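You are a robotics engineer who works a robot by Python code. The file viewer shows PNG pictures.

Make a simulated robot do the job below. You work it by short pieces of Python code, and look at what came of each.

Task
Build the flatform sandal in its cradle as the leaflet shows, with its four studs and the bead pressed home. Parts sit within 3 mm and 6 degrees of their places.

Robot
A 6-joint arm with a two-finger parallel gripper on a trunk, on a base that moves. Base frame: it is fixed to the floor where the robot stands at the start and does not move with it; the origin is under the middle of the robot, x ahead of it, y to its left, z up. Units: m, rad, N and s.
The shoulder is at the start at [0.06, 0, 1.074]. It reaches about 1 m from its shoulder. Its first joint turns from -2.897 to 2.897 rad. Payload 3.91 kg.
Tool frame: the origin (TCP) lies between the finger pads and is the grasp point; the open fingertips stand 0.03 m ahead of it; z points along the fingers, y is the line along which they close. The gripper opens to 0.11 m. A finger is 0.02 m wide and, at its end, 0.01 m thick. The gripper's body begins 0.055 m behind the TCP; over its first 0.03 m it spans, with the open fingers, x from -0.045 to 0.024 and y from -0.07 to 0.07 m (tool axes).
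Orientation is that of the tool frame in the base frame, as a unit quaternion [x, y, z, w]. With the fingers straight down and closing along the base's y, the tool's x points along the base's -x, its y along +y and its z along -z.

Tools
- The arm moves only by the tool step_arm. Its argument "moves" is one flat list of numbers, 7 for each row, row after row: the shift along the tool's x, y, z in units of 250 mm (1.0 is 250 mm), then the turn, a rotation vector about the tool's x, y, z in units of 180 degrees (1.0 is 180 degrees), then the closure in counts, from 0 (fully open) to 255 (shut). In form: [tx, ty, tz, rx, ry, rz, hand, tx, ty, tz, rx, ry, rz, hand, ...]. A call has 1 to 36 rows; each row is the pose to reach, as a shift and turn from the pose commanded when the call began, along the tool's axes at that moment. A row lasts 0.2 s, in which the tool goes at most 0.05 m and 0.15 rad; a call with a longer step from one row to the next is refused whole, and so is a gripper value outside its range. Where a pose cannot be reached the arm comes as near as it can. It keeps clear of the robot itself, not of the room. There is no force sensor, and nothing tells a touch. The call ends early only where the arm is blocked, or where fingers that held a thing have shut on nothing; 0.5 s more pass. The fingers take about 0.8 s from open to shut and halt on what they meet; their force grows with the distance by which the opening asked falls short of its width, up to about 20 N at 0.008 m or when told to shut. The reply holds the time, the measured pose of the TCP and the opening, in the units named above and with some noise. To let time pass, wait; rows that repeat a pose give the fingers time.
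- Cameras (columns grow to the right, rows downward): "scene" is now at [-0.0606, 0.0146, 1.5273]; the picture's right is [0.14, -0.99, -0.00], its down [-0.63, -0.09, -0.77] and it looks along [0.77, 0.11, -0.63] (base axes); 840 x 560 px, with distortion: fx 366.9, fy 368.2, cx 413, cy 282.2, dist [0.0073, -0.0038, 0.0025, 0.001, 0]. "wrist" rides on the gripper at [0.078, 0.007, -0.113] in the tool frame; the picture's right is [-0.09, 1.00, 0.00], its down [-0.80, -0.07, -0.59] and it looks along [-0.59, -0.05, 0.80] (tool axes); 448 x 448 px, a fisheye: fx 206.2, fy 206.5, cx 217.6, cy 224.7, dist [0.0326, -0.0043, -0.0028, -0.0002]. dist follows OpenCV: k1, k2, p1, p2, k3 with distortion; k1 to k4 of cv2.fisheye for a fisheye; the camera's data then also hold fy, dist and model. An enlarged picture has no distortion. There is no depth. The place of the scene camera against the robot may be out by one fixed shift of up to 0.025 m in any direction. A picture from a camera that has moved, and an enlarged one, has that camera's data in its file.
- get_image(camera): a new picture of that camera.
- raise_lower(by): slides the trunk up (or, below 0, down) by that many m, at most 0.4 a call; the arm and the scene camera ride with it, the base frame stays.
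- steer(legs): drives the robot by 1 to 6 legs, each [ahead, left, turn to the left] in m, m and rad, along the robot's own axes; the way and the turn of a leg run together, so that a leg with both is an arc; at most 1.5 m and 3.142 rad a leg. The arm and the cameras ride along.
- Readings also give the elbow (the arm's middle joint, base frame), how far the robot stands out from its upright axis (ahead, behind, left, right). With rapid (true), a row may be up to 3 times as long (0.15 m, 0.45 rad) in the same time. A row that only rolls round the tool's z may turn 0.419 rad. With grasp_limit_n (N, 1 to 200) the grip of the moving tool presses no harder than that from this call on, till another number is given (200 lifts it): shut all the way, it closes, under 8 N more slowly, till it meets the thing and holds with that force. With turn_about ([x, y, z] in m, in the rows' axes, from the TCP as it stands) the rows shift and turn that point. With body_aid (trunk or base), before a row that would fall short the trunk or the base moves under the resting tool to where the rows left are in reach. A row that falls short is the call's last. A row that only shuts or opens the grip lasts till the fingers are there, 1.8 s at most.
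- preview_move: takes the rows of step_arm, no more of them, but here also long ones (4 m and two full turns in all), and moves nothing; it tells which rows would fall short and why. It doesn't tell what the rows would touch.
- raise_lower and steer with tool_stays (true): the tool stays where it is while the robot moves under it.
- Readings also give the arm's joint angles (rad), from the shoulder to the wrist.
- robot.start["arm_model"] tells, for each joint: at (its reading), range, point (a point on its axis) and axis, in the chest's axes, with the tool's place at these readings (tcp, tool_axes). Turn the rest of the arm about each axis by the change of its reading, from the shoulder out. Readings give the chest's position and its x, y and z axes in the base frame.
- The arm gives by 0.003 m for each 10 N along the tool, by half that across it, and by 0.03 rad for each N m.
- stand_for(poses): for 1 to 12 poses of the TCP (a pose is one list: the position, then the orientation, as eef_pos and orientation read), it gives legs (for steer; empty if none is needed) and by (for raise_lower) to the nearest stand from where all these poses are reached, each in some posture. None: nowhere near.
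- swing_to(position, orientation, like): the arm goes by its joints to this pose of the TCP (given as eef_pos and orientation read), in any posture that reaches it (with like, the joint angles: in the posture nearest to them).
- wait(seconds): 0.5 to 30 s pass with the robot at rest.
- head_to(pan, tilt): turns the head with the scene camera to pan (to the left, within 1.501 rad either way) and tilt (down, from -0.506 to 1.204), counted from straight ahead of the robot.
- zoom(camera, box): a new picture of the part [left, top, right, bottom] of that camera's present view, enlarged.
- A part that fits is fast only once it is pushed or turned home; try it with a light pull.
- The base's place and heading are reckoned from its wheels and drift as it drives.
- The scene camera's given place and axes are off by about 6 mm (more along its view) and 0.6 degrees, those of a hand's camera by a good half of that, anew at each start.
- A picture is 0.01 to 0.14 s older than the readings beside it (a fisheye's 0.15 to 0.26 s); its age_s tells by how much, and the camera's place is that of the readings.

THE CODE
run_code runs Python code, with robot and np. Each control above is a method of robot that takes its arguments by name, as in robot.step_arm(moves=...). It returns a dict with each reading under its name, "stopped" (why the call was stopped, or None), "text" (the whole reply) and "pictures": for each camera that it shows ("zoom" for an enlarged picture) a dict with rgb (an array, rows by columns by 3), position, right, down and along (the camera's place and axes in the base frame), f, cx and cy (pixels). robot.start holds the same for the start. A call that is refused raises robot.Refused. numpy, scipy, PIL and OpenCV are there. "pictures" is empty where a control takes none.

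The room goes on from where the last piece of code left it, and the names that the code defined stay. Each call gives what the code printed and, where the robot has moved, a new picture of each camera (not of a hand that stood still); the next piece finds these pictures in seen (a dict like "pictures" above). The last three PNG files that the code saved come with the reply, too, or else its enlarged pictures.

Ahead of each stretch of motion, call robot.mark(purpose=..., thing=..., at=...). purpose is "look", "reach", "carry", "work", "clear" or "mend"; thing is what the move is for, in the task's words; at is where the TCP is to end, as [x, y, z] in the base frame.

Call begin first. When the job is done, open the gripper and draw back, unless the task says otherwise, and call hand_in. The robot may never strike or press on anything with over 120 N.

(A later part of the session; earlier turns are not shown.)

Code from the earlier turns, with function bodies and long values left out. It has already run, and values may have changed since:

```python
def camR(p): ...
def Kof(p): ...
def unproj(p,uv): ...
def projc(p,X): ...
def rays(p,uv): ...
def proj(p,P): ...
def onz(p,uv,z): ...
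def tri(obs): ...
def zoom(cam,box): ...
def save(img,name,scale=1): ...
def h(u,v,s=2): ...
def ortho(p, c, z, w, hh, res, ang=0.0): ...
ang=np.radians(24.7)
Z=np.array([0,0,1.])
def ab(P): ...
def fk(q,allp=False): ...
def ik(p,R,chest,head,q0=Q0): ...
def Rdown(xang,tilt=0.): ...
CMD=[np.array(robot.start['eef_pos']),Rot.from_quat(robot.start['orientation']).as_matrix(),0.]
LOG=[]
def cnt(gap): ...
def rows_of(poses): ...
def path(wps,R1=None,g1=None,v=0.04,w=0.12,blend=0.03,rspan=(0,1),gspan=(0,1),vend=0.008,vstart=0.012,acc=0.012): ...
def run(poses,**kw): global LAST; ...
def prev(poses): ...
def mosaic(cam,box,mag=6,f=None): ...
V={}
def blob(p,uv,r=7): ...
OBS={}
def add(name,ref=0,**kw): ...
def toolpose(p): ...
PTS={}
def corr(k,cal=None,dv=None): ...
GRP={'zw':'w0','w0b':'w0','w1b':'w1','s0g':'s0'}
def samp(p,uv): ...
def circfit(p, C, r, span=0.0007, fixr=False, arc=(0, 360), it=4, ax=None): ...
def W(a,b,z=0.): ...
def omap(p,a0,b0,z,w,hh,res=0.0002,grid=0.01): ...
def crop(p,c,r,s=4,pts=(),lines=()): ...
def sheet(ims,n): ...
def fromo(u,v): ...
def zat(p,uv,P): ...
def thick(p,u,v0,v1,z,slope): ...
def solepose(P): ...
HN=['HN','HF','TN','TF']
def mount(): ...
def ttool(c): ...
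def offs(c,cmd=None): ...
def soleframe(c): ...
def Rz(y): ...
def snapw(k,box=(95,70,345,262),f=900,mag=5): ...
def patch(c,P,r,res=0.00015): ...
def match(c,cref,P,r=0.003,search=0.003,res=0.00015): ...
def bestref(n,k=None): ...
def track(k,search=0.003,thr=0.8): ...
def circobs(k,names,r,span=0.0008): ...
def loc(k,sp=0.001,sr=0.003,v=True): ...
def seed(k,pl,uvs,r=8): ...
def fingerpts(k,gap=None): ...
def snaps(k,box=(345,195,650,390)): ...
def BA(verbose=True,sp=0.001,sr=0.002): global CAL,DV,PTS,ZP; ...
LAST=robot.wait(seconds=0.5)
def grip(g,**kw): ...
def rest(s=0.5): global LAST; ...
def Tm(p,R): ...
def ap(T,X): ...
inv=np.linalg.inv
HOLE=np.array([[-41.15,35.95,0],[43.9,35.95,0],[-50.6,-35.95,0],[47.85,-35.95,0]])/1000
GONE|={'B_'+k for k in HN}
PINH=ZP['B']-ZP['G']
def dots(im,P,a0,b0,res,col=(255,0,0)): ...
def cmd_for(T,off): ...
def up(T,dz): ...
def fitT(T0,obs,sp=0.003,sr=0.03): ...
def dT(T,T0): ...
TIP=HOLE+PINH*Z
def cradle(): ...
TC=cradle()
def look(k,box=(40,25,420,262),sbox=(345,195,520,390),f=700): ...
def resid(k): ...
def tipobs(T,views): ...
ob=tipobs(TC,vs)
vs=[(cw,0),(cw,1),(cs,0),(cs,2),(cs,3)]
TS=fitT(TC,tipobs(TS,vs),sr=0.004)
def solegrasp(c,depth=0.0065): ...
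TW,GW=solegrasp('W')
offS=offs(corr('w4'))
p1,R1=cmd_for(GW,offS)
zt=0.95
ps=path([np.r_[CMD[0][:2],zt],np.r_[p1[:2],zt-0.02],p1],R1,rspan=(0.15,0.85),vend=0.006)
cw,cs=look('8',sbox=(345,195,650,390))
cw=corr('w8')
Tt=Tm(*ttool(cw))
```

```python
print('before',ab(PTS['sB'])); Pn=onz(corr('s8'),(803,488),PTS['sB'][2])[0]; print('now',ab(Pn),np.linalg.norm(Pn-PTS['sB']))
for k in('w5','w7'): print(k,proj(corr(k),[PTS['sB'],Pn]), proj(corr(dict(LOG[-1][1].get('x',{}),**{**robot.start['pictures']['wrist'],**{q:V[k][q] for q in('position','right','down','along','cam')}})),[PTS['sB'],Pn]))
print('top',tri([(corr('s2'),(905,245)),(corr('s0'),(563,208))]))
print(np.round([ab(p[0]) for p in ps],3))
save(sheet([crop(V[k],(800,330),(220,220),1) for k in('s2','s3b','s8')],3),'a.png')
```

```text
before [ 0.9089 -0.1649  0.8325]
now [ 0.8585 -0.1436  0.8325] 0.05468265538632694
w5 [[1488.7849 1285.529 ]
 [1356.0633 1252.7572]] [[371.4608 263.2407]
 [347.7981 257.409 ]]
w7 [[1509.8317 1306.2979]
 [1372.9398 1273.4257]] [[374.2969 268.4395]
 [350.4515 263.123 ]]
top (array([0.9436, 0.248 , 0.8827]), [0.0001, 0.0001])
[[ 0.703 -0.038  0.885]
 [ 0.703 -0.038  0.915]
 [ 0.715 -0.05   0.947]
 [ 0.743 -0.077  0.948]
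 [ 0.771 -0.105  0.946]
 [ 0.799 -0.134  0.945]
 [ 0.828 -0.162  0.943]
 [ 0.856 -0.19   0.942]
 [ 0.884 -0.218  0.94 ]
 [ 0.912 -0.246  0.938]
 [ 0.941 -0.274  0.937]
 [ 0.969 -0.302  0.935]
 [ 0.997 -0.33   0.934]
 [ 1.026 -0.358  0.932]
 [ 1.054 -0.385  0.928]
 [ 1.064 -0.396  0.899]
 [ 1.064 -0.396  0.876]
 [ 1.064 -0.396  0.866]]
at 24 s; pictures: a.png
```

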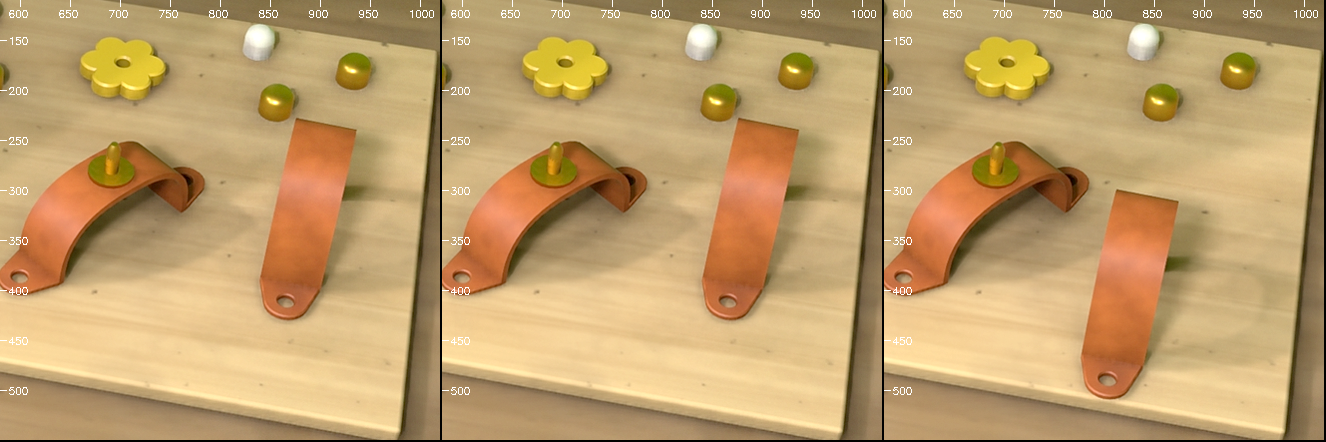

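```python
GONE.add('sB'); seed('w8','p',[(722,45),(1132,310)],13); track('s2',0.001); track('s8',0.001); track('w2',0.001); circobs('w8',['W_TN','W_TF','T_HF'],0.0036); BA(False)
def inframe(c,T):
    Ti=inv(T); q=dict(c); R=Ti[:3,:3]@camR(c); q.update(position=ap(Ti,c['position']),right=R[:,0],down=R[:,1],along=R[:,2]); return q
def partobs(c,T,cref,Tref,Xs,r=0.0055,search=0.003):
    out=[]
    for X in Xs:
        m=match(inframe(c,T),inframe(cref,Tref),np.array(X),r=r,search=search)
        print(None if m is None else (np.round((m[0]-X)[:2]*1000,2).tolist(),round(m[1],2)),end=' ')
        if m and m[1]>0.6: out.append((c,np.array(X),proj(c,ap(T,m[0]))[0]))
    print(); return out
def holeobs(c,T,Xs,r=0.0037,span=0.0008):
    out=[]; ci=inframe(c,T)
    for X in Xs:
        C,r_,e=circfit(ci,X,r,span); print(np.round((C-X)[:2]*1000,2),round(r_*1000,2),end=' | '); out.append((c,np.array(X),proj(ci,C)[0]))
    print(); return out
TW,GW=solegrasp('W'); ref=(corr('w8'),TW)
cs=corr('s8'); TS=fitT(TS,tipobs(TS,[(cs,i) for i in range(4)]+[(corr('w7'),0),(corr('w7'),1)]),sr=0.003); print(dT(TS,TC))
robot.mark(purpose='reach',thing='white sole',at=GW[:3,3].tolist())
grip(255); rest(); GONE|={'W_'+k for k in HN}
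cw,_=look('9',sbox=None); circobs('w9',['T_HF'],0.0036); loc('w9'); cw=corr('w9')
T1=fitT(TW,partobs(cw,TW,*ref,HOLE),sr=0.005); holeobs(cw,T1,HOLE); print(dT(T1,TW)); INH=inv(Tm(*ttool(cw)))@T1; print(INH)
```

```text
s2 tracked ['q_69', 'p_80'] [ 0. -0.  0.]
s8 tracked ['p_80'] [-0.2 -0.   0. ]
w2 nothing
W_TN [0.04 0.01 0.  ] 3.66 0.04
W_TF [-0.16  0.1   0.  ] 3.66 0.04
T_HF [-0.2  -0.15  0.  ] 4.13 0.05
cal [ 1.9  0.2  2.1  1.1 -2.8  1.6  0.8 -0.2 -0. ] sd [0.2 0.2 0.5 0.9 1.  0.9 0.2 0.1 0.3]
planes {'k': 0.83625, 'c': 0.84111, 't': 0.82011, 'p': 0.82917, 'G': 0.84693, 'T': 0.84689, 'W': 0.84668, 'B': 0.88449, 'q': 0.8288}
fit px [-0.1  0.2 -0.2  0.2 -0.1 -0.1 -0.5  0.2  0.1  0.1  0.1  0.2]
(array([-0.03, -0.33, -0.42]), array([-0.01,  0.07,  0.15]))
n 1 t 25.0 stop None ab [ 1.0645 -0.3955  0.8705] err mm [0.4 0.4 5. ] rot deg [-0.11  0.05 -0.24] gap 0.0605
w9 tracked ['p_42', 'p_44', 'p_46', 'p_80'] [-0.1  0.4  0. ]
loc w9 4 [-0.5 -0.9 -1.3 -0.1 -0.  -0.4] rms 0.11
T_HF [-0.08 -0.12  0.  ] 4.13 0.04
loc w9 5 [-0.5 -0.8 -1.3 -0.3  0.1 -0.4] rms 0.17
([-0.3, 0.65], 0.99) ([-0.27, 0.53], 1.0) None None 
fit px [ 0.  0. -0. -0.]
[-0.05  0.04] 3.93 | [-0.13  0.09] 3.8 | [0.28 0.39] 3.41 | [-0.37 -0.39] 3.2 | 
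(array([-0.34,  0.6 ,  0.06]), array([ 0.  , -0.02, -0.06]))
[[ 0.0043  1.     -0.0042 -0.0075]
 [ 1.     -0.0043 -0.0012 -0.0017]
 [-0.0013 -0.0042 -1.      0.0241]
 [ 0.      0.      0.      1.    ]]
at 26 s; pictures: scene, wrist, 396_zoom.png, 397_zoom.png, 398_zoom.png
```

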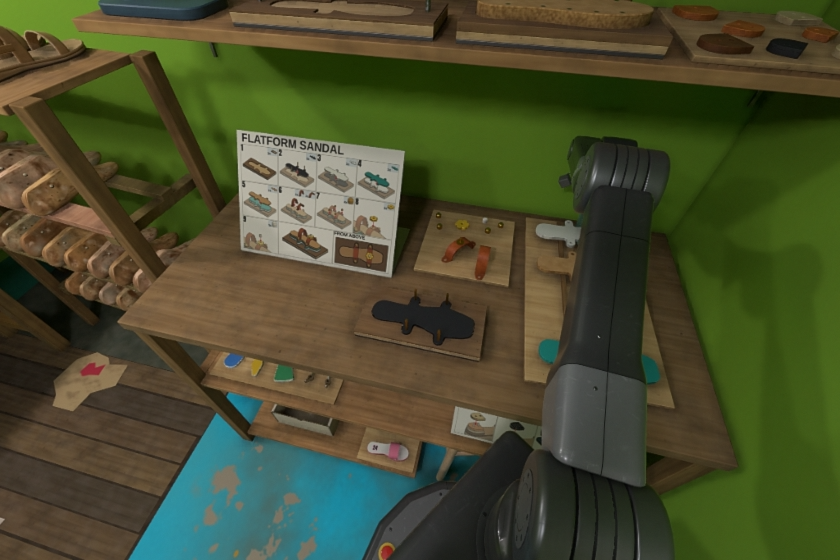

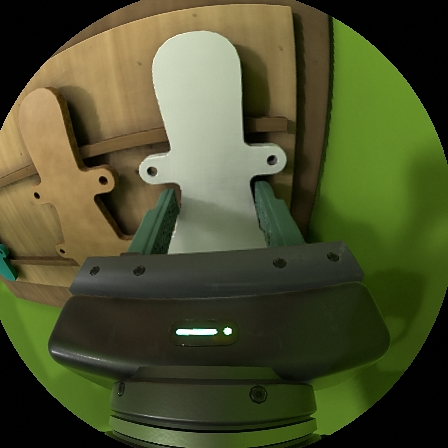

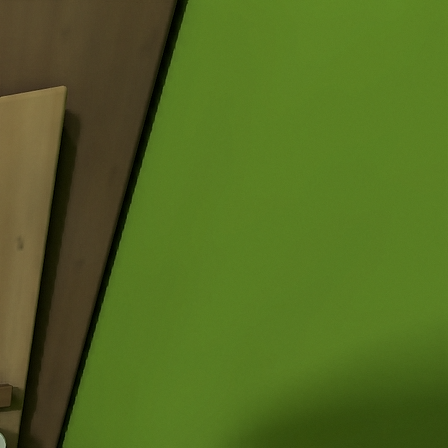

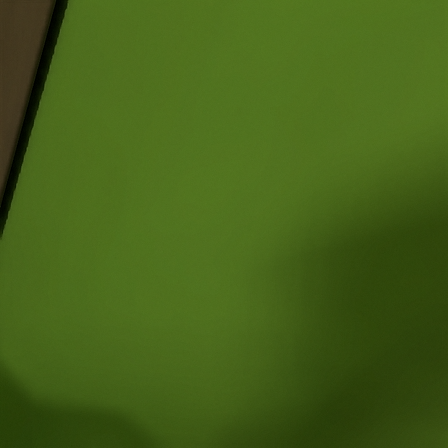

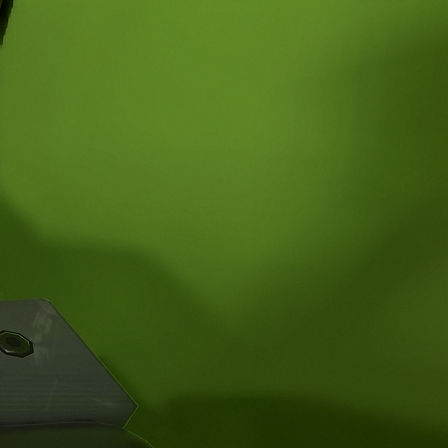

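```python
def offm(ks): o=[offs(corr(k)) for k in ks]; return np.mean([x[0] for x in o],0),np.mean([x[1] for x in o],0)
def level(T): y=np.arctan2(T[1,0],T[0,0]); return Tm(T[:3,3],Rz(y))
TS=level(TS); offC=offm(['w5','w6','w7']); ref=(cw,T1)
p1,R1=cmd_for(up(TS,PINH+0.005+0.009)@inv(INH),offC); zt=0.945
ps=path([np.r_[CMD[0][:2],zt],np.r_[p1[:2],zt],p1],R1,v=0.035,vstart=0.006,vend=0.006,acc=0.008,rspan=(0.15,0.85)); prev(ps)
robot.mark(purpose='carry',thing='white sole',at=(up(TS,0.009)@inv(INH))[:3,3].tolist())
run(ps); rest()
cw,cs=look('10'); Tn=Tm(*ttool(cw))@INH; print(dT(Tn,TS))
ob=partobs(cw,Tn,*ref,HOLE[:2])+holeobs(cs,Tn,HOLE[[0,2,3]],0.0036,0.001); T1=fitT(Tn,ob); print(dT(T1,TS))
save(crop(cs,(470,700),(350,220),2.2,ap(T1,HOLE)),'b.png'); save(crop(cw,(830,960),(320,160),2.4,list(ap(T1,HOLE[:2]))+list(ap(TS,TIP[:2]))),'a.png')
```

```text
every row is in reach
n 21 t 30.6 stop None ab [ 0.6999 -0.0386  0.9206] err mm [-2.4  1.3  4.8] rot deg [-0.02 -0.21  0.19] gap 0.0605
w10 tracked ['t1', 'c_52', 'c_53', 'c_54', 't_56', 't_58', 't_59', 't_60', 't_61', 't_62', 't_63', 't_64', 't_65', 'q_66', 'q_67', 'q_68', 't_70', 't_71', 't_74', 't_75', 'q_78', 'q_79'] [-0.1 -0.3  0. ]
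loc w10 22 [-0.3 -0.  -0.5  1.2 -0.7  0.2] rms 0.43
s10 tracked ['c2', 't1', 't_56', 't_60', 't_61', 't_62', 't_63', 't_64', 'q_66', 't_70', 't_71', 't_72', 't_74', 't_75', 'c_76'] [0.  0.1 0. ]
loc s10 15 [-0.  -0.  -0.3  0.2 -0.1 -0.2] rms 0.22
(array([ 0.62, -1.88, 51.64]), array([ 0.01, -0.07,  0.24]))
([0.02, -0.03], 0.99) ([-0.05, 0.06], 0.98) 
[-0.05 -0.5 ] 3.67 | [-0.24 -0.54] 3.66 | [-0.3  -0.67] 3.65 | 
fit px [ 0.8  0.6 -0.3  0.4 -0.6  0.3 -0.6 -0.2 -1.3  0. ]
(array([ 0.67, -2.11, 51.18]), array([0.1 , 0.04, 0.3 ]))
at 31 s; pictures: scene, wrist, b.png, a.png
```

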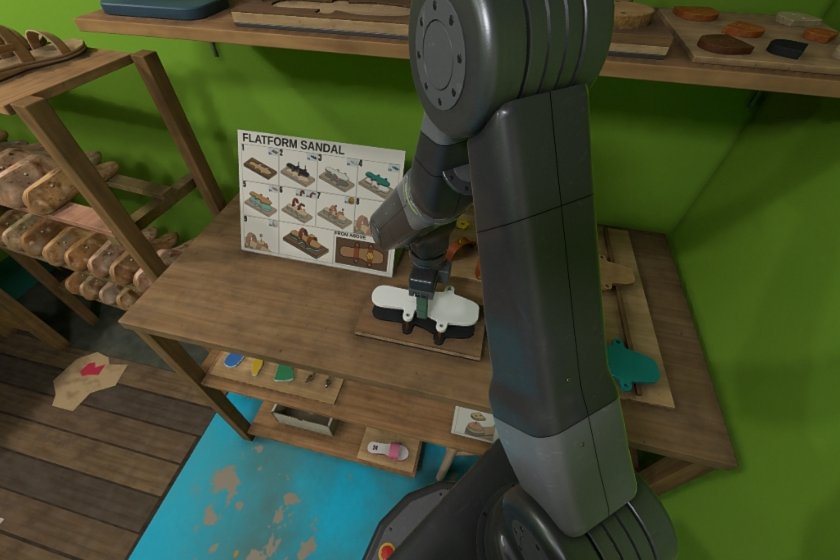

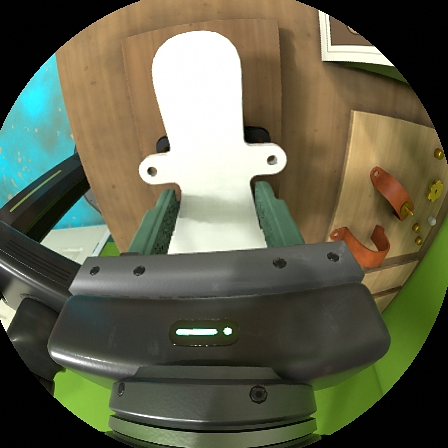

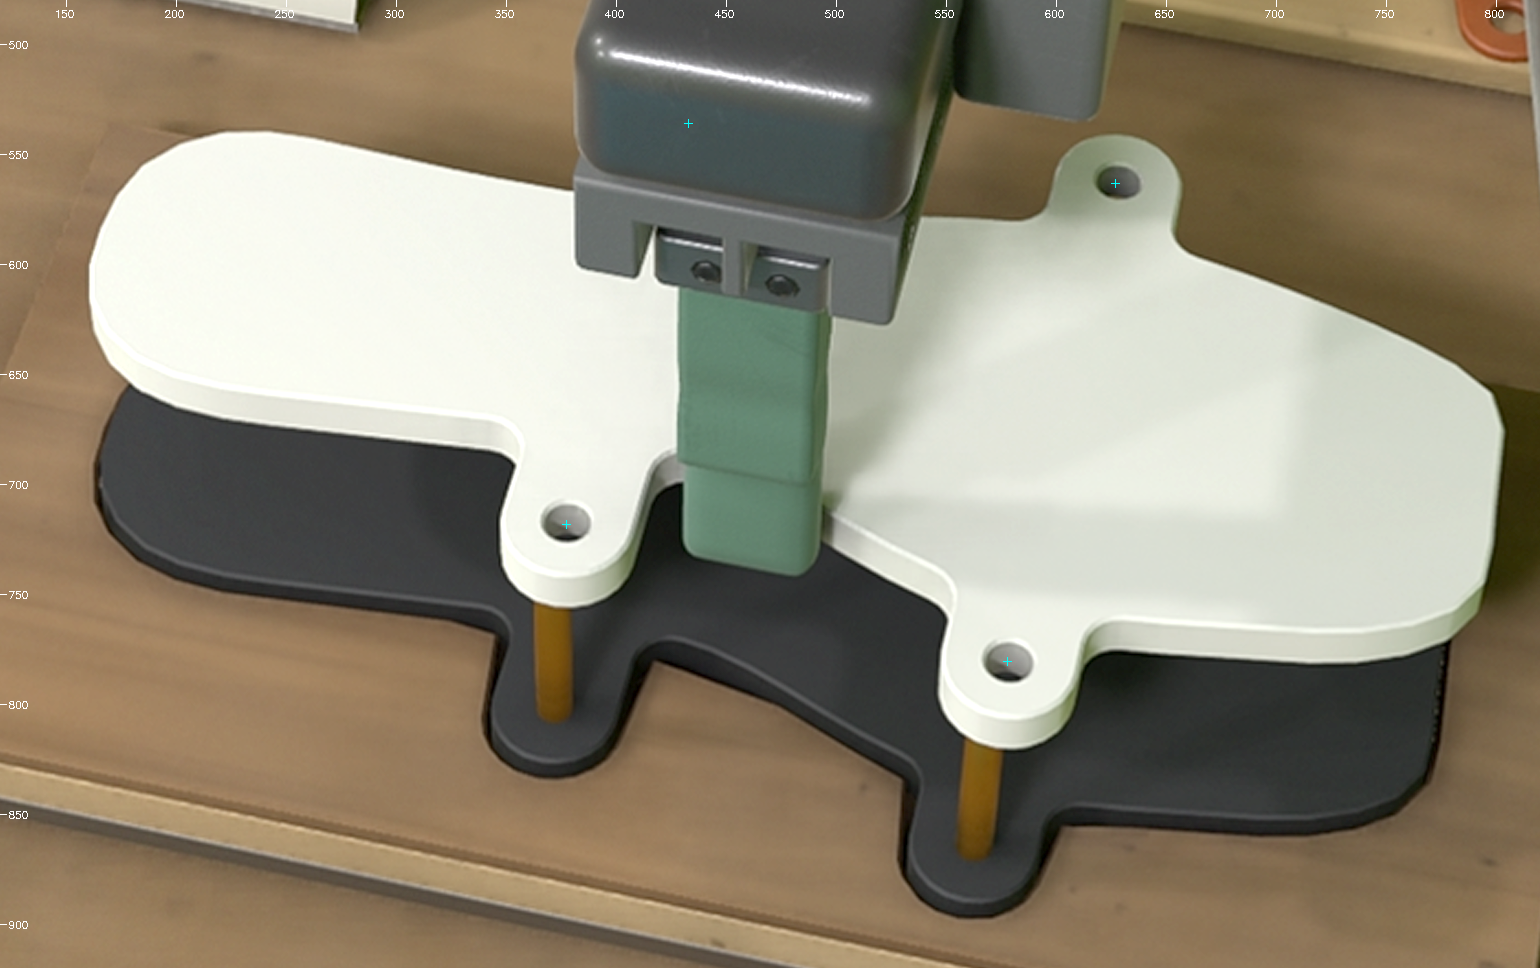

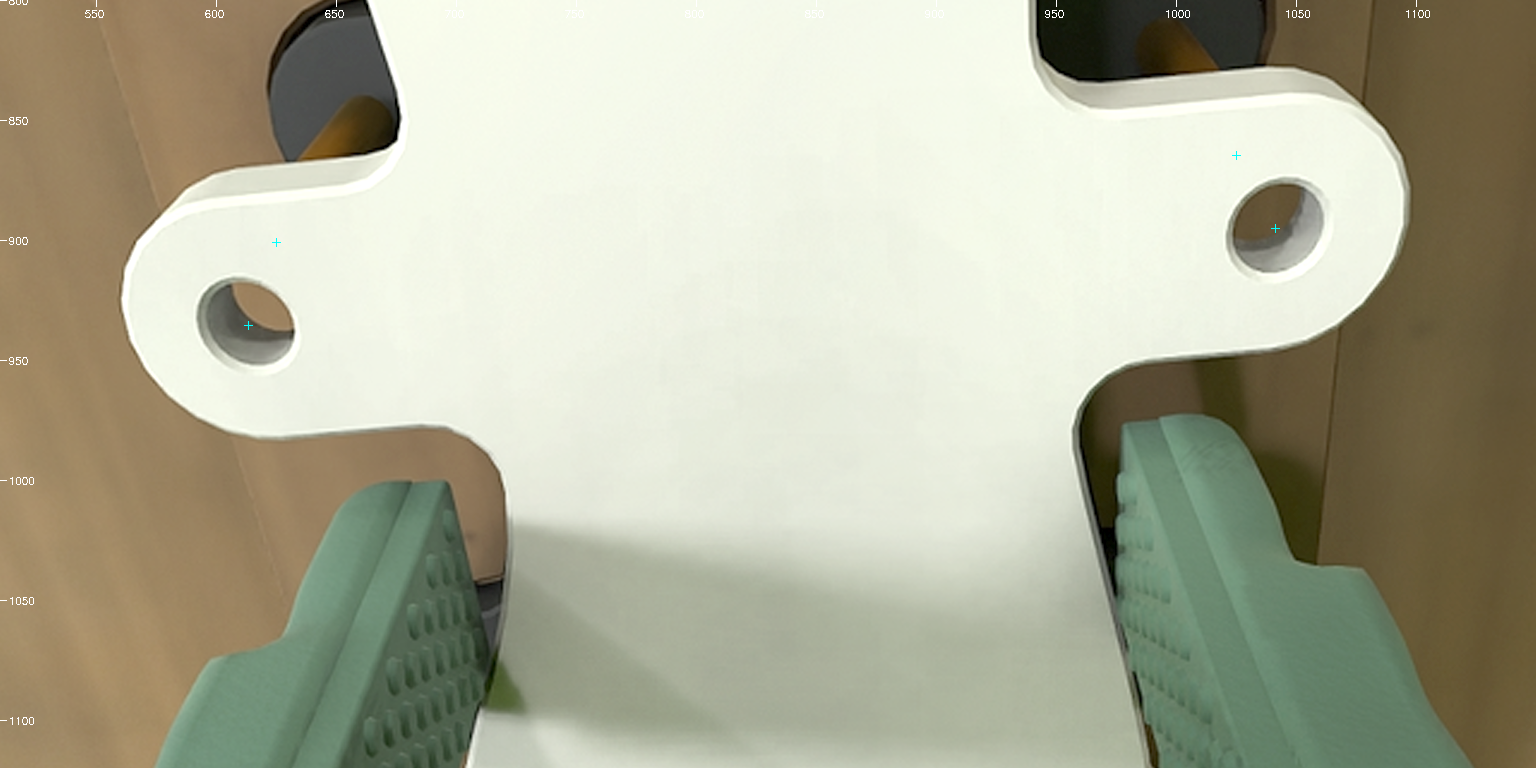

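```python
INH=inv(Tm(*ttool(cw)))@T1; off=offs(cw); print(ab(off[0])*1000,np.degrees(ab(off[1]))); ref=(cw,T1)
p1,R1=cmd_for(up(TS,PINH-0.002)@inv(INH),off)
run(path([p1+0.0145*Z,p1],R1,v=0.004,vstart=0.002,vend=0.003,acc=0.001,blend=0.001,rspan=(0,0.2))); rest()
cw,cs=look('11'); Tn=Tm(*ttool(cw))@INH; print(dT(Tn,TS)); off=offs(cw); print(ab(off[0])*1000,np.degrees(ab(off[1])))
save(sheet([crop(cs,(470,720),(350,170),1.6),crop(cw,(830,930),(320,110),1.75,list(ap(Tn,HOLE[:2]))+list(ap(TS,TIP[:2])))],1),'a.png')
```

```text
[-1.239   1.9383  4.8533] [-0.1139 -0.3117  0.1513]
n 5 t 32.4 stop None ab [ 0.7006 -0.0365  0.903 ] err mm [-1.   1.2  2.8] rot deg [-0.   -0.23 -0.02] gap 0.0605
w11 tracked ['t1', 'c_51', 'c_52', 'c_53', 'c_54', 't_56', 't_58', 't_59', 't_60', 't_61', 't_62', 't_63', 't_64', 't_65', 'q_66', 'q_67', 'q_68', 't_70', 't_71', 't_74', 't_75'] [0.9 1.2 0. ]
loc w11 21 [-0.3 -0.9  0.2 -2.  -0.5  1.5] rms 0.31
s11 tracked ['c2', 't1', 't_56', 't_60', 't_61', 't_62', 't_63', 't_64', 'q_66', 't_70', 't_71', 't_72', 't_74', 't_75', 'c_76'] [-0.   0.1  0. ]
loc s11 15 [-0.   0.  -0.5  0.1 -0.2 -0.1] rms 0.36
(array([ 0.15,  0.36, 34.56]), array([ 0.06,  0.04, -0.2 ]))
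[-1.0416  2.2698  3.8379] [-0.0577 -0.2756 -0.053 ]
at 33 s; pictures: scene, wrist, a.png
```

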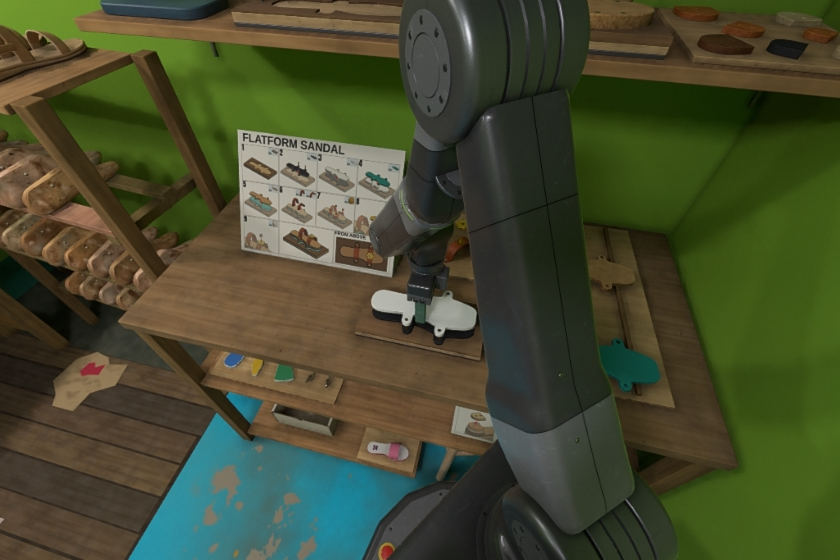

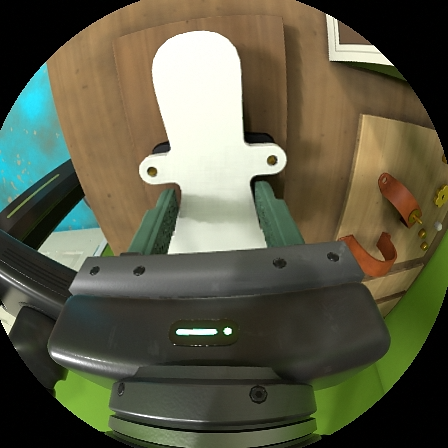

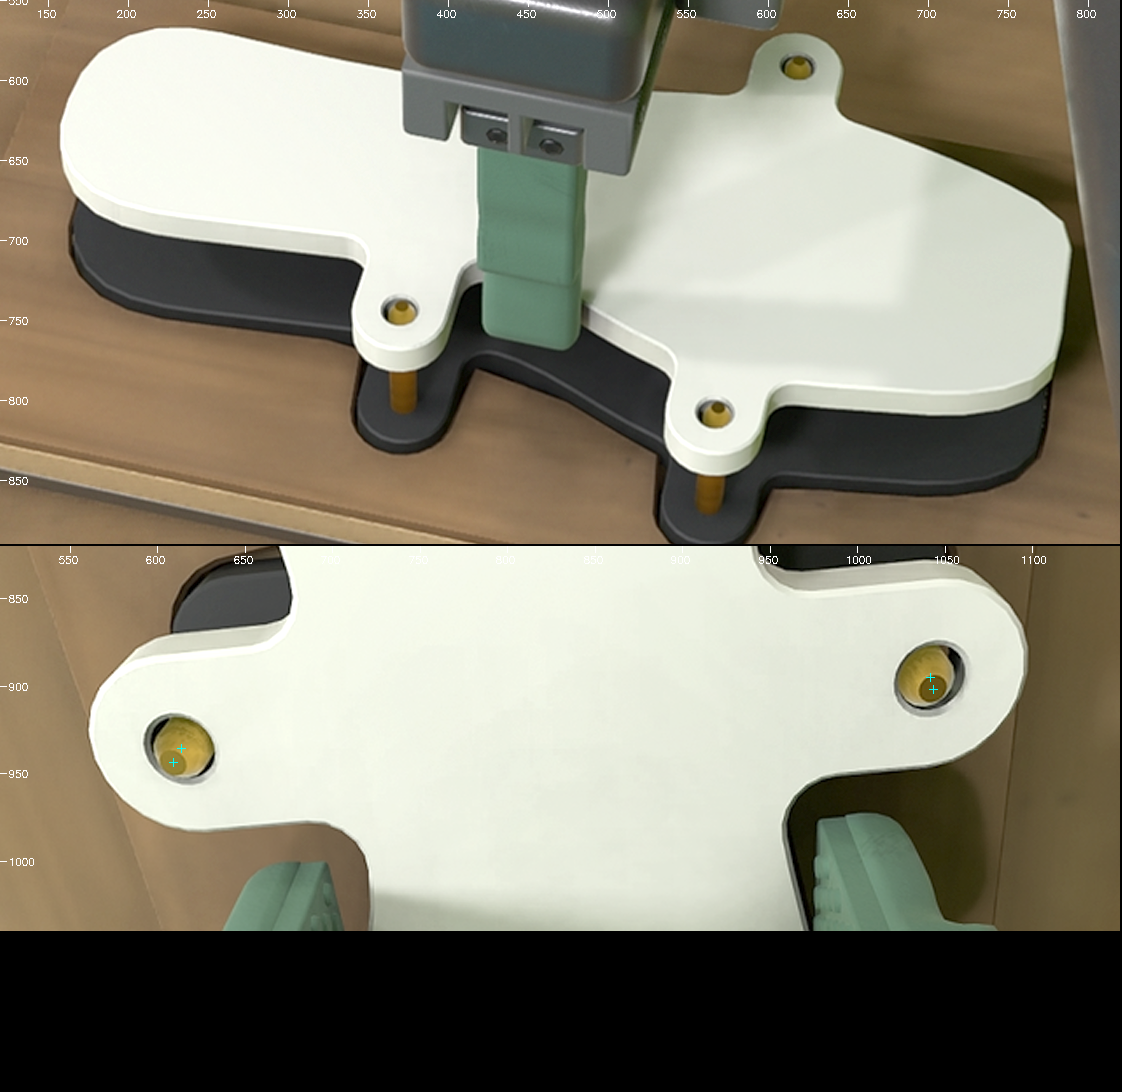

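```python
p1,R1=cmd_for(up(TS,0.009)@inv(INH),offm(['w10','w11']))
run(path([p1],R1,v=0.007,vstart=0.004,vend=0.002,acc=0.002)); rest()
cw,cs=look('12'); Tn=Tm(*ttool(cw))@INH; print(dT(Tn,TS)); off=offs(cw); print(ab(off[0])*1000,np.degrees(ab(off[1])))
vs=[(cw,0),(cw,1),(cs,0),(cs,2),(cs,3)]; print(dT(fitT(TS,tipobs(TS,vs),sr=0.003),TS))
save(sheet([crop(cs,(470,730),(350,170),1.6),crop(cw,(830,930),(320,150),1.75,list(ap(Tn,HOLE[:2]))+list(ap(TS,TIP[:2])))],1),'a.png')
```

```text
n 5 t 34.2 stop None ab [ 0.6999 -0.0378  0.8766] err mm [-1.6  0.   2.5] rot deg [ 0.17 -0.17 -0.13] gap 0.0604
w12 tracked ['t1', 'c_51', 'c_52', 'c_53', 'c_54', 't_56', 't_58', 't_59', 't_60', 't_61', 't_62', 't_63', 't_64', 't_65', 'q_66', 'q_68', 't_71', 't_74', 't_75'] [-0.1  1.3  0. ]
loc w12 19 [ 0.6 -1.   0.4 -0.6 -0.8  0.1] rms 0.23
s12 tracked ['c1', 't1', 'c_52', 'c_53', 'c_54', 't_56', 't_60', 't_61', 't_62', 't_63', 't_64', 'q_66', 't_70', 't_71', 't_72', 't_74', 't_75'] [0.  0.1 0. ]
loc s12 17 [-0.1 -0.  -0.1  0.1 -0.  -0.3] rms 0.15
(array([-0.9 , -0.15,  8.68]), array([ 0.09,  0.04, -0.17]))
[-1.9975  1.9057  4.0409] [ 0.0076 -0.2499 -0.1235]
fit px [ 0.   0.1  0.   0.1  0.   0.3 -0.  -0.3 -0.3  0. ]
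(array([-0.08, -0.04, -0.06]), array([ 0.03,  0.  , -0.11]))
at 35 s; pictures: scene, wrist, a.png
```

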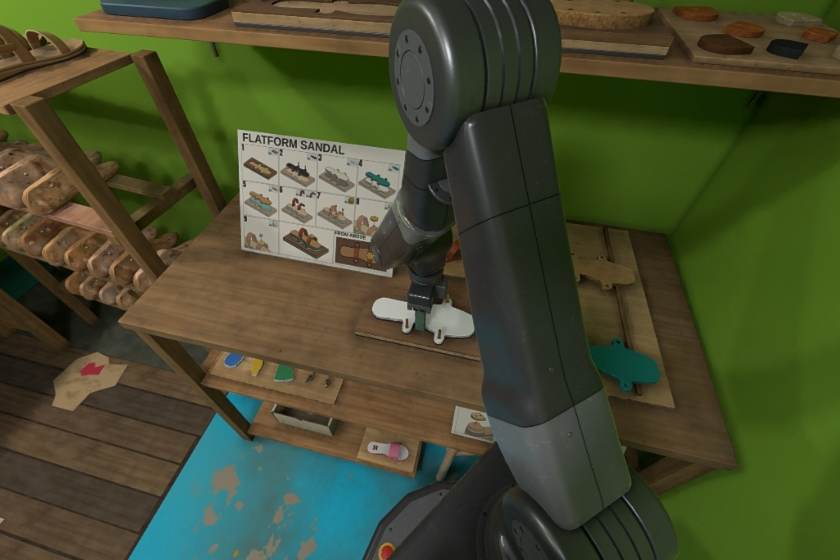

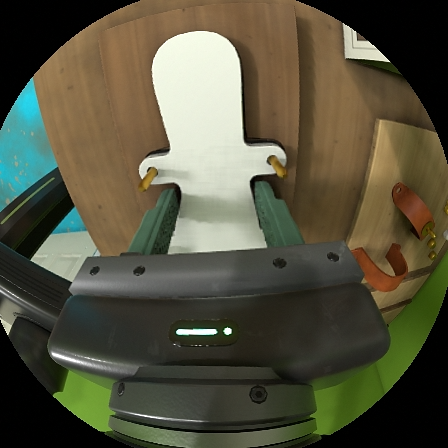

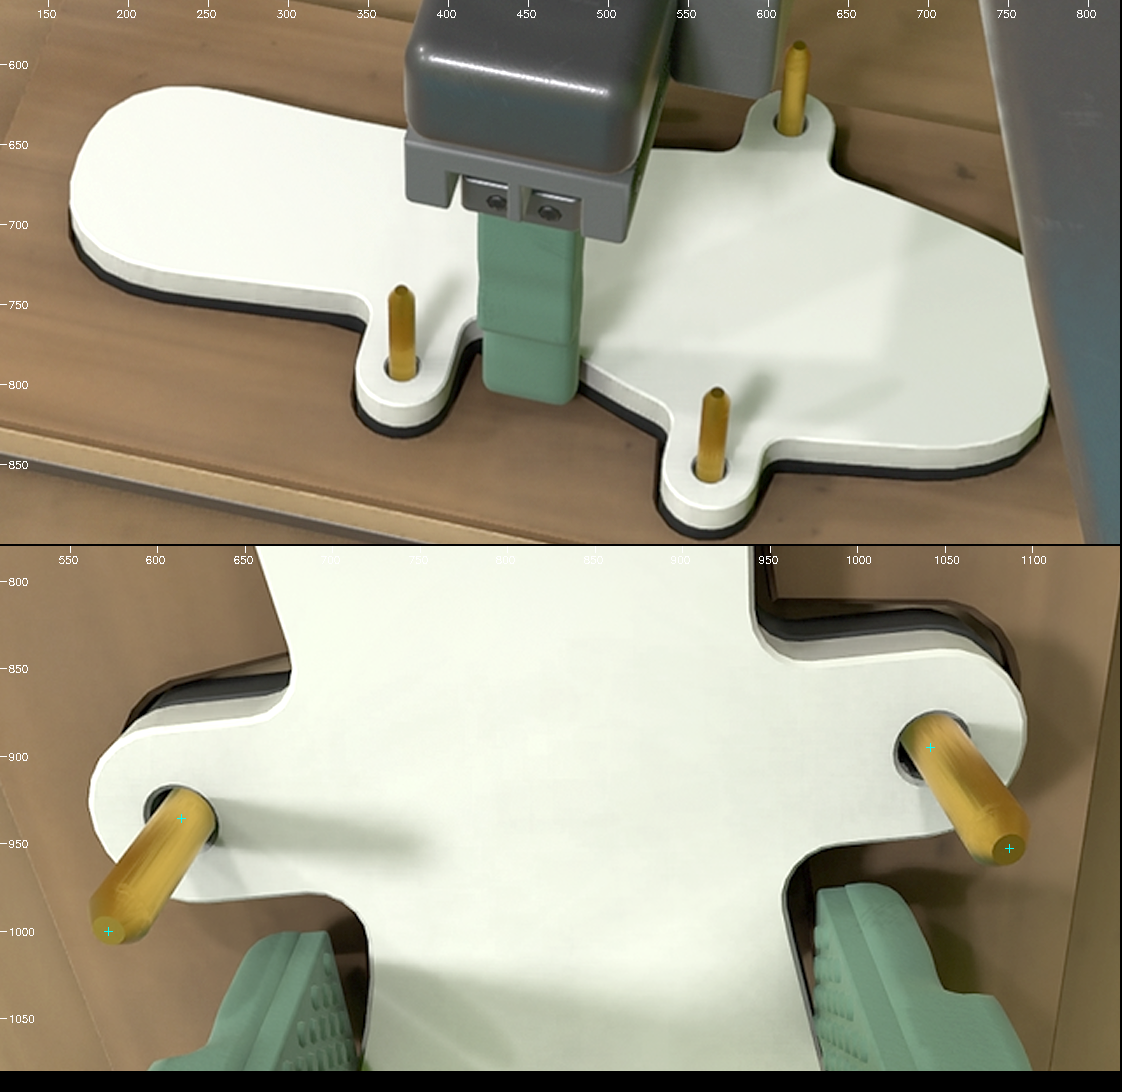

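```python
TG,GG=solegrasp('G'); V['s12b']=mosaic('scene',[570,240,680,400],6); GRP['s12b']='s12'; c=corr('s12b')
ob=holeobs(c,TG,HOLE[2:],0.0036,0.001); e=max(np.linalg.norm(proj(c,ap(TG,X))[0]-uv) for _,X,uv in ob); print(e)
save(crop(c,proj(c,TG[:3,3])[0],(250,200),1.5,ap(TG,HOLE)),'b.png')
if e<1.5:
    robot.mark(purpose='clear',thing='white sole',at=Tm(*ttool(cw))[:3,3].tolist())
    grip(cnt(0.078))
    p1,R1=cmd_for(GG,offm(['w3b','w4'])); zt=0.94
    ps=path([np.r_[CMD[0][:2],zt],np.r_[p1[:2],zt-0.015],p1],R1,rspan=(0.15,0.85),vend=0.006)
    robot.mark(purpose='reach',thing='teal sole',at=GG[:3,3].tolist())
    run(ps); rest()
    cw,cs=look('13',sbox=(345,195,650,390)); holeobs(cw,TG,HOLE); print(dT(Tm(*ttool(cw)),GG)); save(V['w13']['rgb'],'a.png',0.6)
```

```text
[-0.54 -0.19] 3.67 | [-0.56 -0.08] 3.68 | 
1.8777359743135078
at 35 s; pictures: b.png
```

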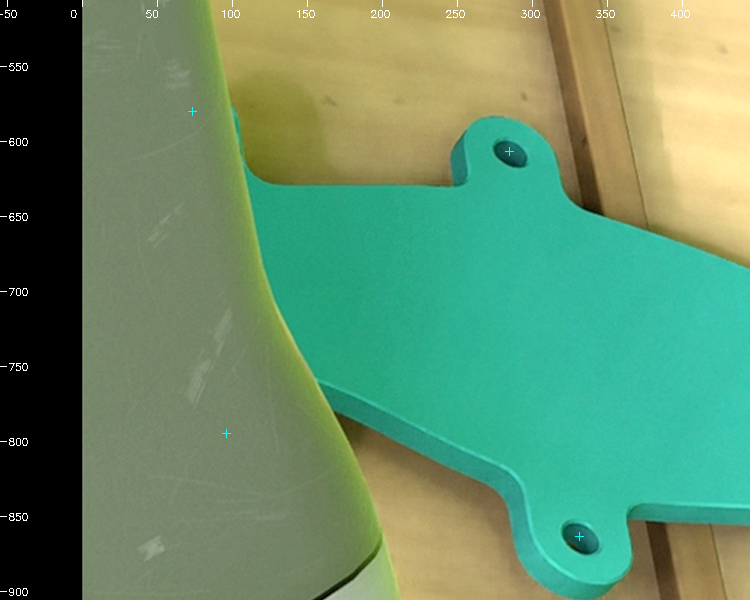

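```python
robot.mark(purpose='clear',thing='white sole',at=ttool(cw)[0].tolist())
grip(cnt(0.078))
o_=offm(['w3b','w4','w12']); p1,R1=cmd_for(GG,o_); zt=0.94
ps=path([np.r_[CMD[0][:2],zt],np.r_[p1[:2],zt-0.015],p1],R1,rspan=(0.15,0.85),vend=0.006)
robot.mark(purpose='reach',thing='teal sole',at=GG[:3,3].tolist())
run(ps); rest()
cw,cs=look('13',sbox=(345,195,650,390)); holeobs(cw,TG,HOLE); print(dT(Tm(*ttool(cw)),GG)); save(V['w13']['rgb'],'a.png',0.6)
```

```text
n 1 t 35.5 stop None ab [ 0.6998 -0.0379  0.8764] err mm [-1.8 -0.   2.3] rot deg [ 0.02 -0.2  -0.12] gap 0.0782
n 14 t 39.2 stop None ab [ 0.6802 -0.4017  0.8682] err mm [-0.1  2.8  2. ] rot deg [ 0.09 -0.06 -0.  ] gap 0.0782
w13 tracked ['p1', 'p2', 'p_41', 'p_44', 'p_46'] [-0.9  0.6  0. ]
loc w13 5 [ 0.9 -0.3  0.7  0.6  0.2 -0.2] rms 0.12
s13 tracked ['c1', 'c2', 't1', 't2', 'p1', 'p2', 'p4', 'p_38', 'p_39', 'p_40', 'p_41', 'p_42', 'p_44', 'p_46', 't_47', 't_48', 't_49', 'c_52', 'c_53', 'c_54', 't_56', 't_58', 't_59', 't_60', 't_61', 't_62', 't_63', 't_64', 'q_66', 'q_67', 'q_68', 't_70', 't_71', 't_72', 't_74', 't_75', 'q_77', 'q_78', 'q_79', 'p_80'] [0.  0.1 0. ]
loc s13 40 [ 0.1 -0.1 -0.1  0.2  0.1 -0.3] rms 0.12
[0.08 0.07] 3.83 | [-0.33  0.11] 3.79 | [0.14 0.05] 3.63 | [-0.13  0.19] 3.65 | 
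(array([ 0.59,  0.38, -1.67]), array([ 0.03, -0.01, -0.08]))
at 40 s; pictures: scene, wrist, a.png
```

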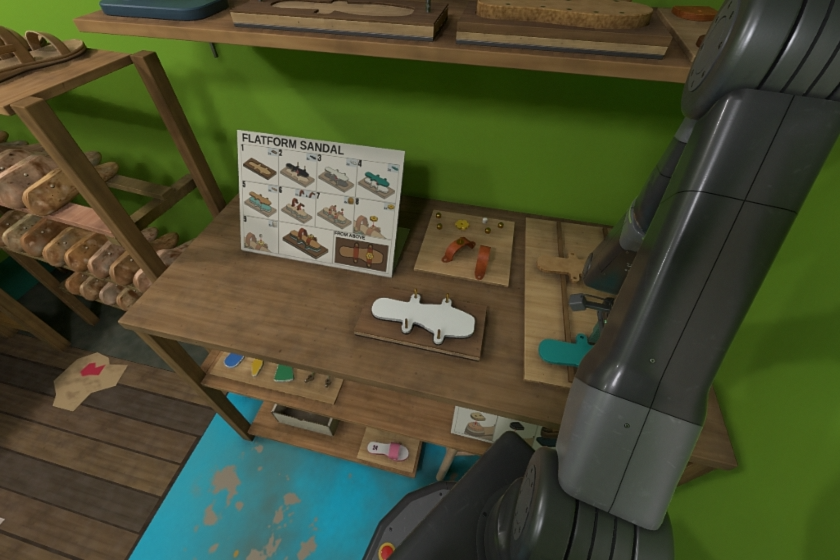

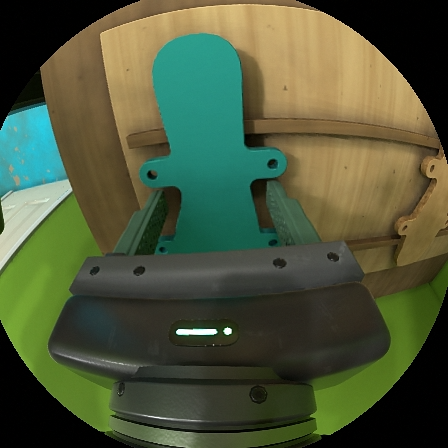

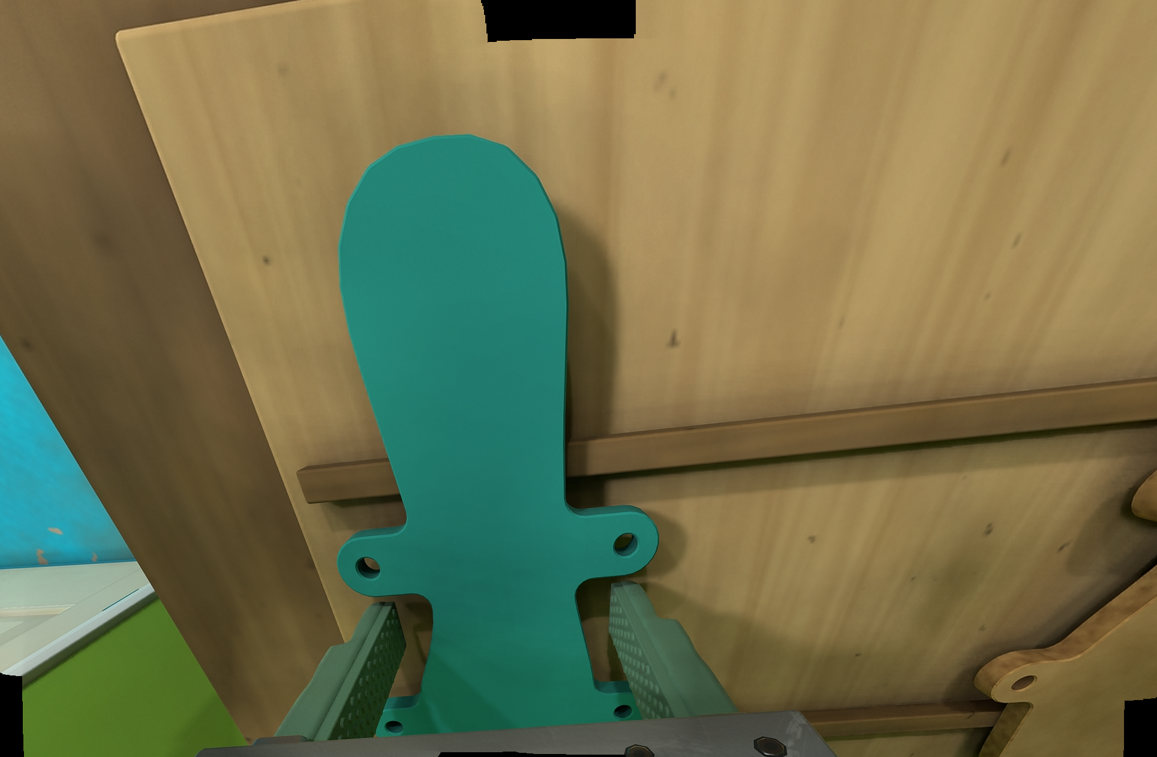

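```python
TS=level(fitT(TS,tipobs(TS,[(cs,i) for i in range(4)])+tipobs(TS,[(corr('w12'),0),(corr('w12'),1)]),sr=0.003)); print(dT(TS,TC))
ref=(cw,TG); pz=CMD[0]+W(-.0005,0,0.0017)
run([(pz,CMD[1],cnt(0.072)),(pz,CMD[1],255.)]); rest(); GONE|={'G_'+k for k in HN}
cw,_=look('14',sbox=None); T1=fitT(TG,partobs(cw,TG,*ref,HOLE[:2]),sr=0.005); print(dT(T1,TG)); INH=inv(Tm(*ttool(cw)))@T1; print(INH); ref=(cw,T1)
assert 0.056<LAST['finger_gap']<0.064
p1,R1=cmd_for(up(TS,PINH+0.005+0.009)@inv(INH),offm(['w5','w10','w11']))
zt=p1[2]+0.015
ps=path([np.r_[CMD[0][:2],zt],np.r_[p1[:2],zt],p1],R1,v=0.035,vstart=0.006,vend=0.006,acc=0.008,rspan=(0.15,0.85))
robot.mark(purpose='carry',thing='teal sole',at=(up(TS,0.018)@inv(INH))[:3,3].tolist())
run(ps); rest()
cw,cs=look('15'); Tn=Tm(*ttool(cw))@INH; print(dT(Tn,TS))
ob=partobs(cw,Tn,*ref,HOLE[:2])+holeobs(cs,Tn,HOLE[[0,2,3]],0.0036,0.001); T1=fitT(Tn,ob); print(dT(T1,TS))
save(sheet([crop(cs,(470,710),(350,190),1.6,ap(T1,HOLE)),crop(cw,(830,930),(320,170),1.75,list(ap(T1,HOLE[:2])))],1),'a.png')
```

```text
fit px [ 0.1  0.3 -0.2  0.1  0.1 -0.3 -0.2  0.2  0.   0.   0.1  0.1]
(array([-0.1 , -0.37, -0.45]), array([0.  , 0.  , 0.04]))
n 2 t 41.0 stop None ab [ 0.6796 -0.4024  0.8703] err mm [-0.1  2.1  2.4] rot deg [ 0.09 -0.06  0.1 ] gap 0.0588
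w14 tracked ['p1', 'p2', 'p_41', 'p_44', 'p_45', 'p_46'] [-0.7  0.6  0. ]
loc w14 6 [ 0.8 -0.3  0.2  0.2  0.1  0.7] rms 0.08
([-0.27, 0.17], 1.0) ([-0.25, 0.16], 1.0) 
fit px [ 0.  0. -0. -0.]
(array([-0.27,  0.17,  0.02]), array([ 0., -0., -0.]))
[[ 0.001   1.      0.0004 -0.0095]
 [ 1.     -0.001  -0.0007 -0.0017]
 [-0.0007  0.0004 -1.      0.0239]
 [ 0.      0.      0.      1.    ]]
n 16 t 45.7 stop None ab [ 0.6992 -0.0358  0.9213] err mm [-2.5  1.   5.4] rot deg [ 0.09 -0.04  0.32] gap 0.0588
w15 tracked ['t1', 'c_51', 'c_52', 'c_53', 'c_54', 't_56', 't_58', 't_59', 't_60', 't_61', 't_62', 't_63', 't_64', 't_65', 'q_66', 'q_67', 'q_68', 't_70', 't_71', 't_74', 't_75', 'q_78', 'q_79'] [-1.   0.6  0. ]
loc w15 23 [ 1.1  0.   1.  -0.7  0.4  0.6] rms 0.44
s15 tracked ['c2', 't1', 't_56', 't_60', 't_61', 't_62', 't_63', 't_64', 'q_66', 't_70', 't_71', 't_72', 't_74', 't_75', 'c_76'] [0.  0.1 0. ]
loc s15 15 [ 0.  -0.  -0.4  0.2 -0.2 -0.2] rms 0.31
(array([-0.21, -1.14, 51.69]), array([0.05, 0.13, 0.28]))
([-0.05, -0.06], 0.96) ([0.01, -0.04], 0.9) 
[-0.38 -0.68] 3.65 | [-0.54 -0.71] 3.61 | [-0.63 -0.56] 3.67 | 
fit px [ 1.1  0.6 -0.7  0.3 -0.6 -0.1 -0.7 -0.  -0.8 -0.2]
(array([-0.18, -1.43, 51.02]), array([0.47, 0.02, 0.41]))
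at 46 s; pictures: scene, wrist, a.png
```

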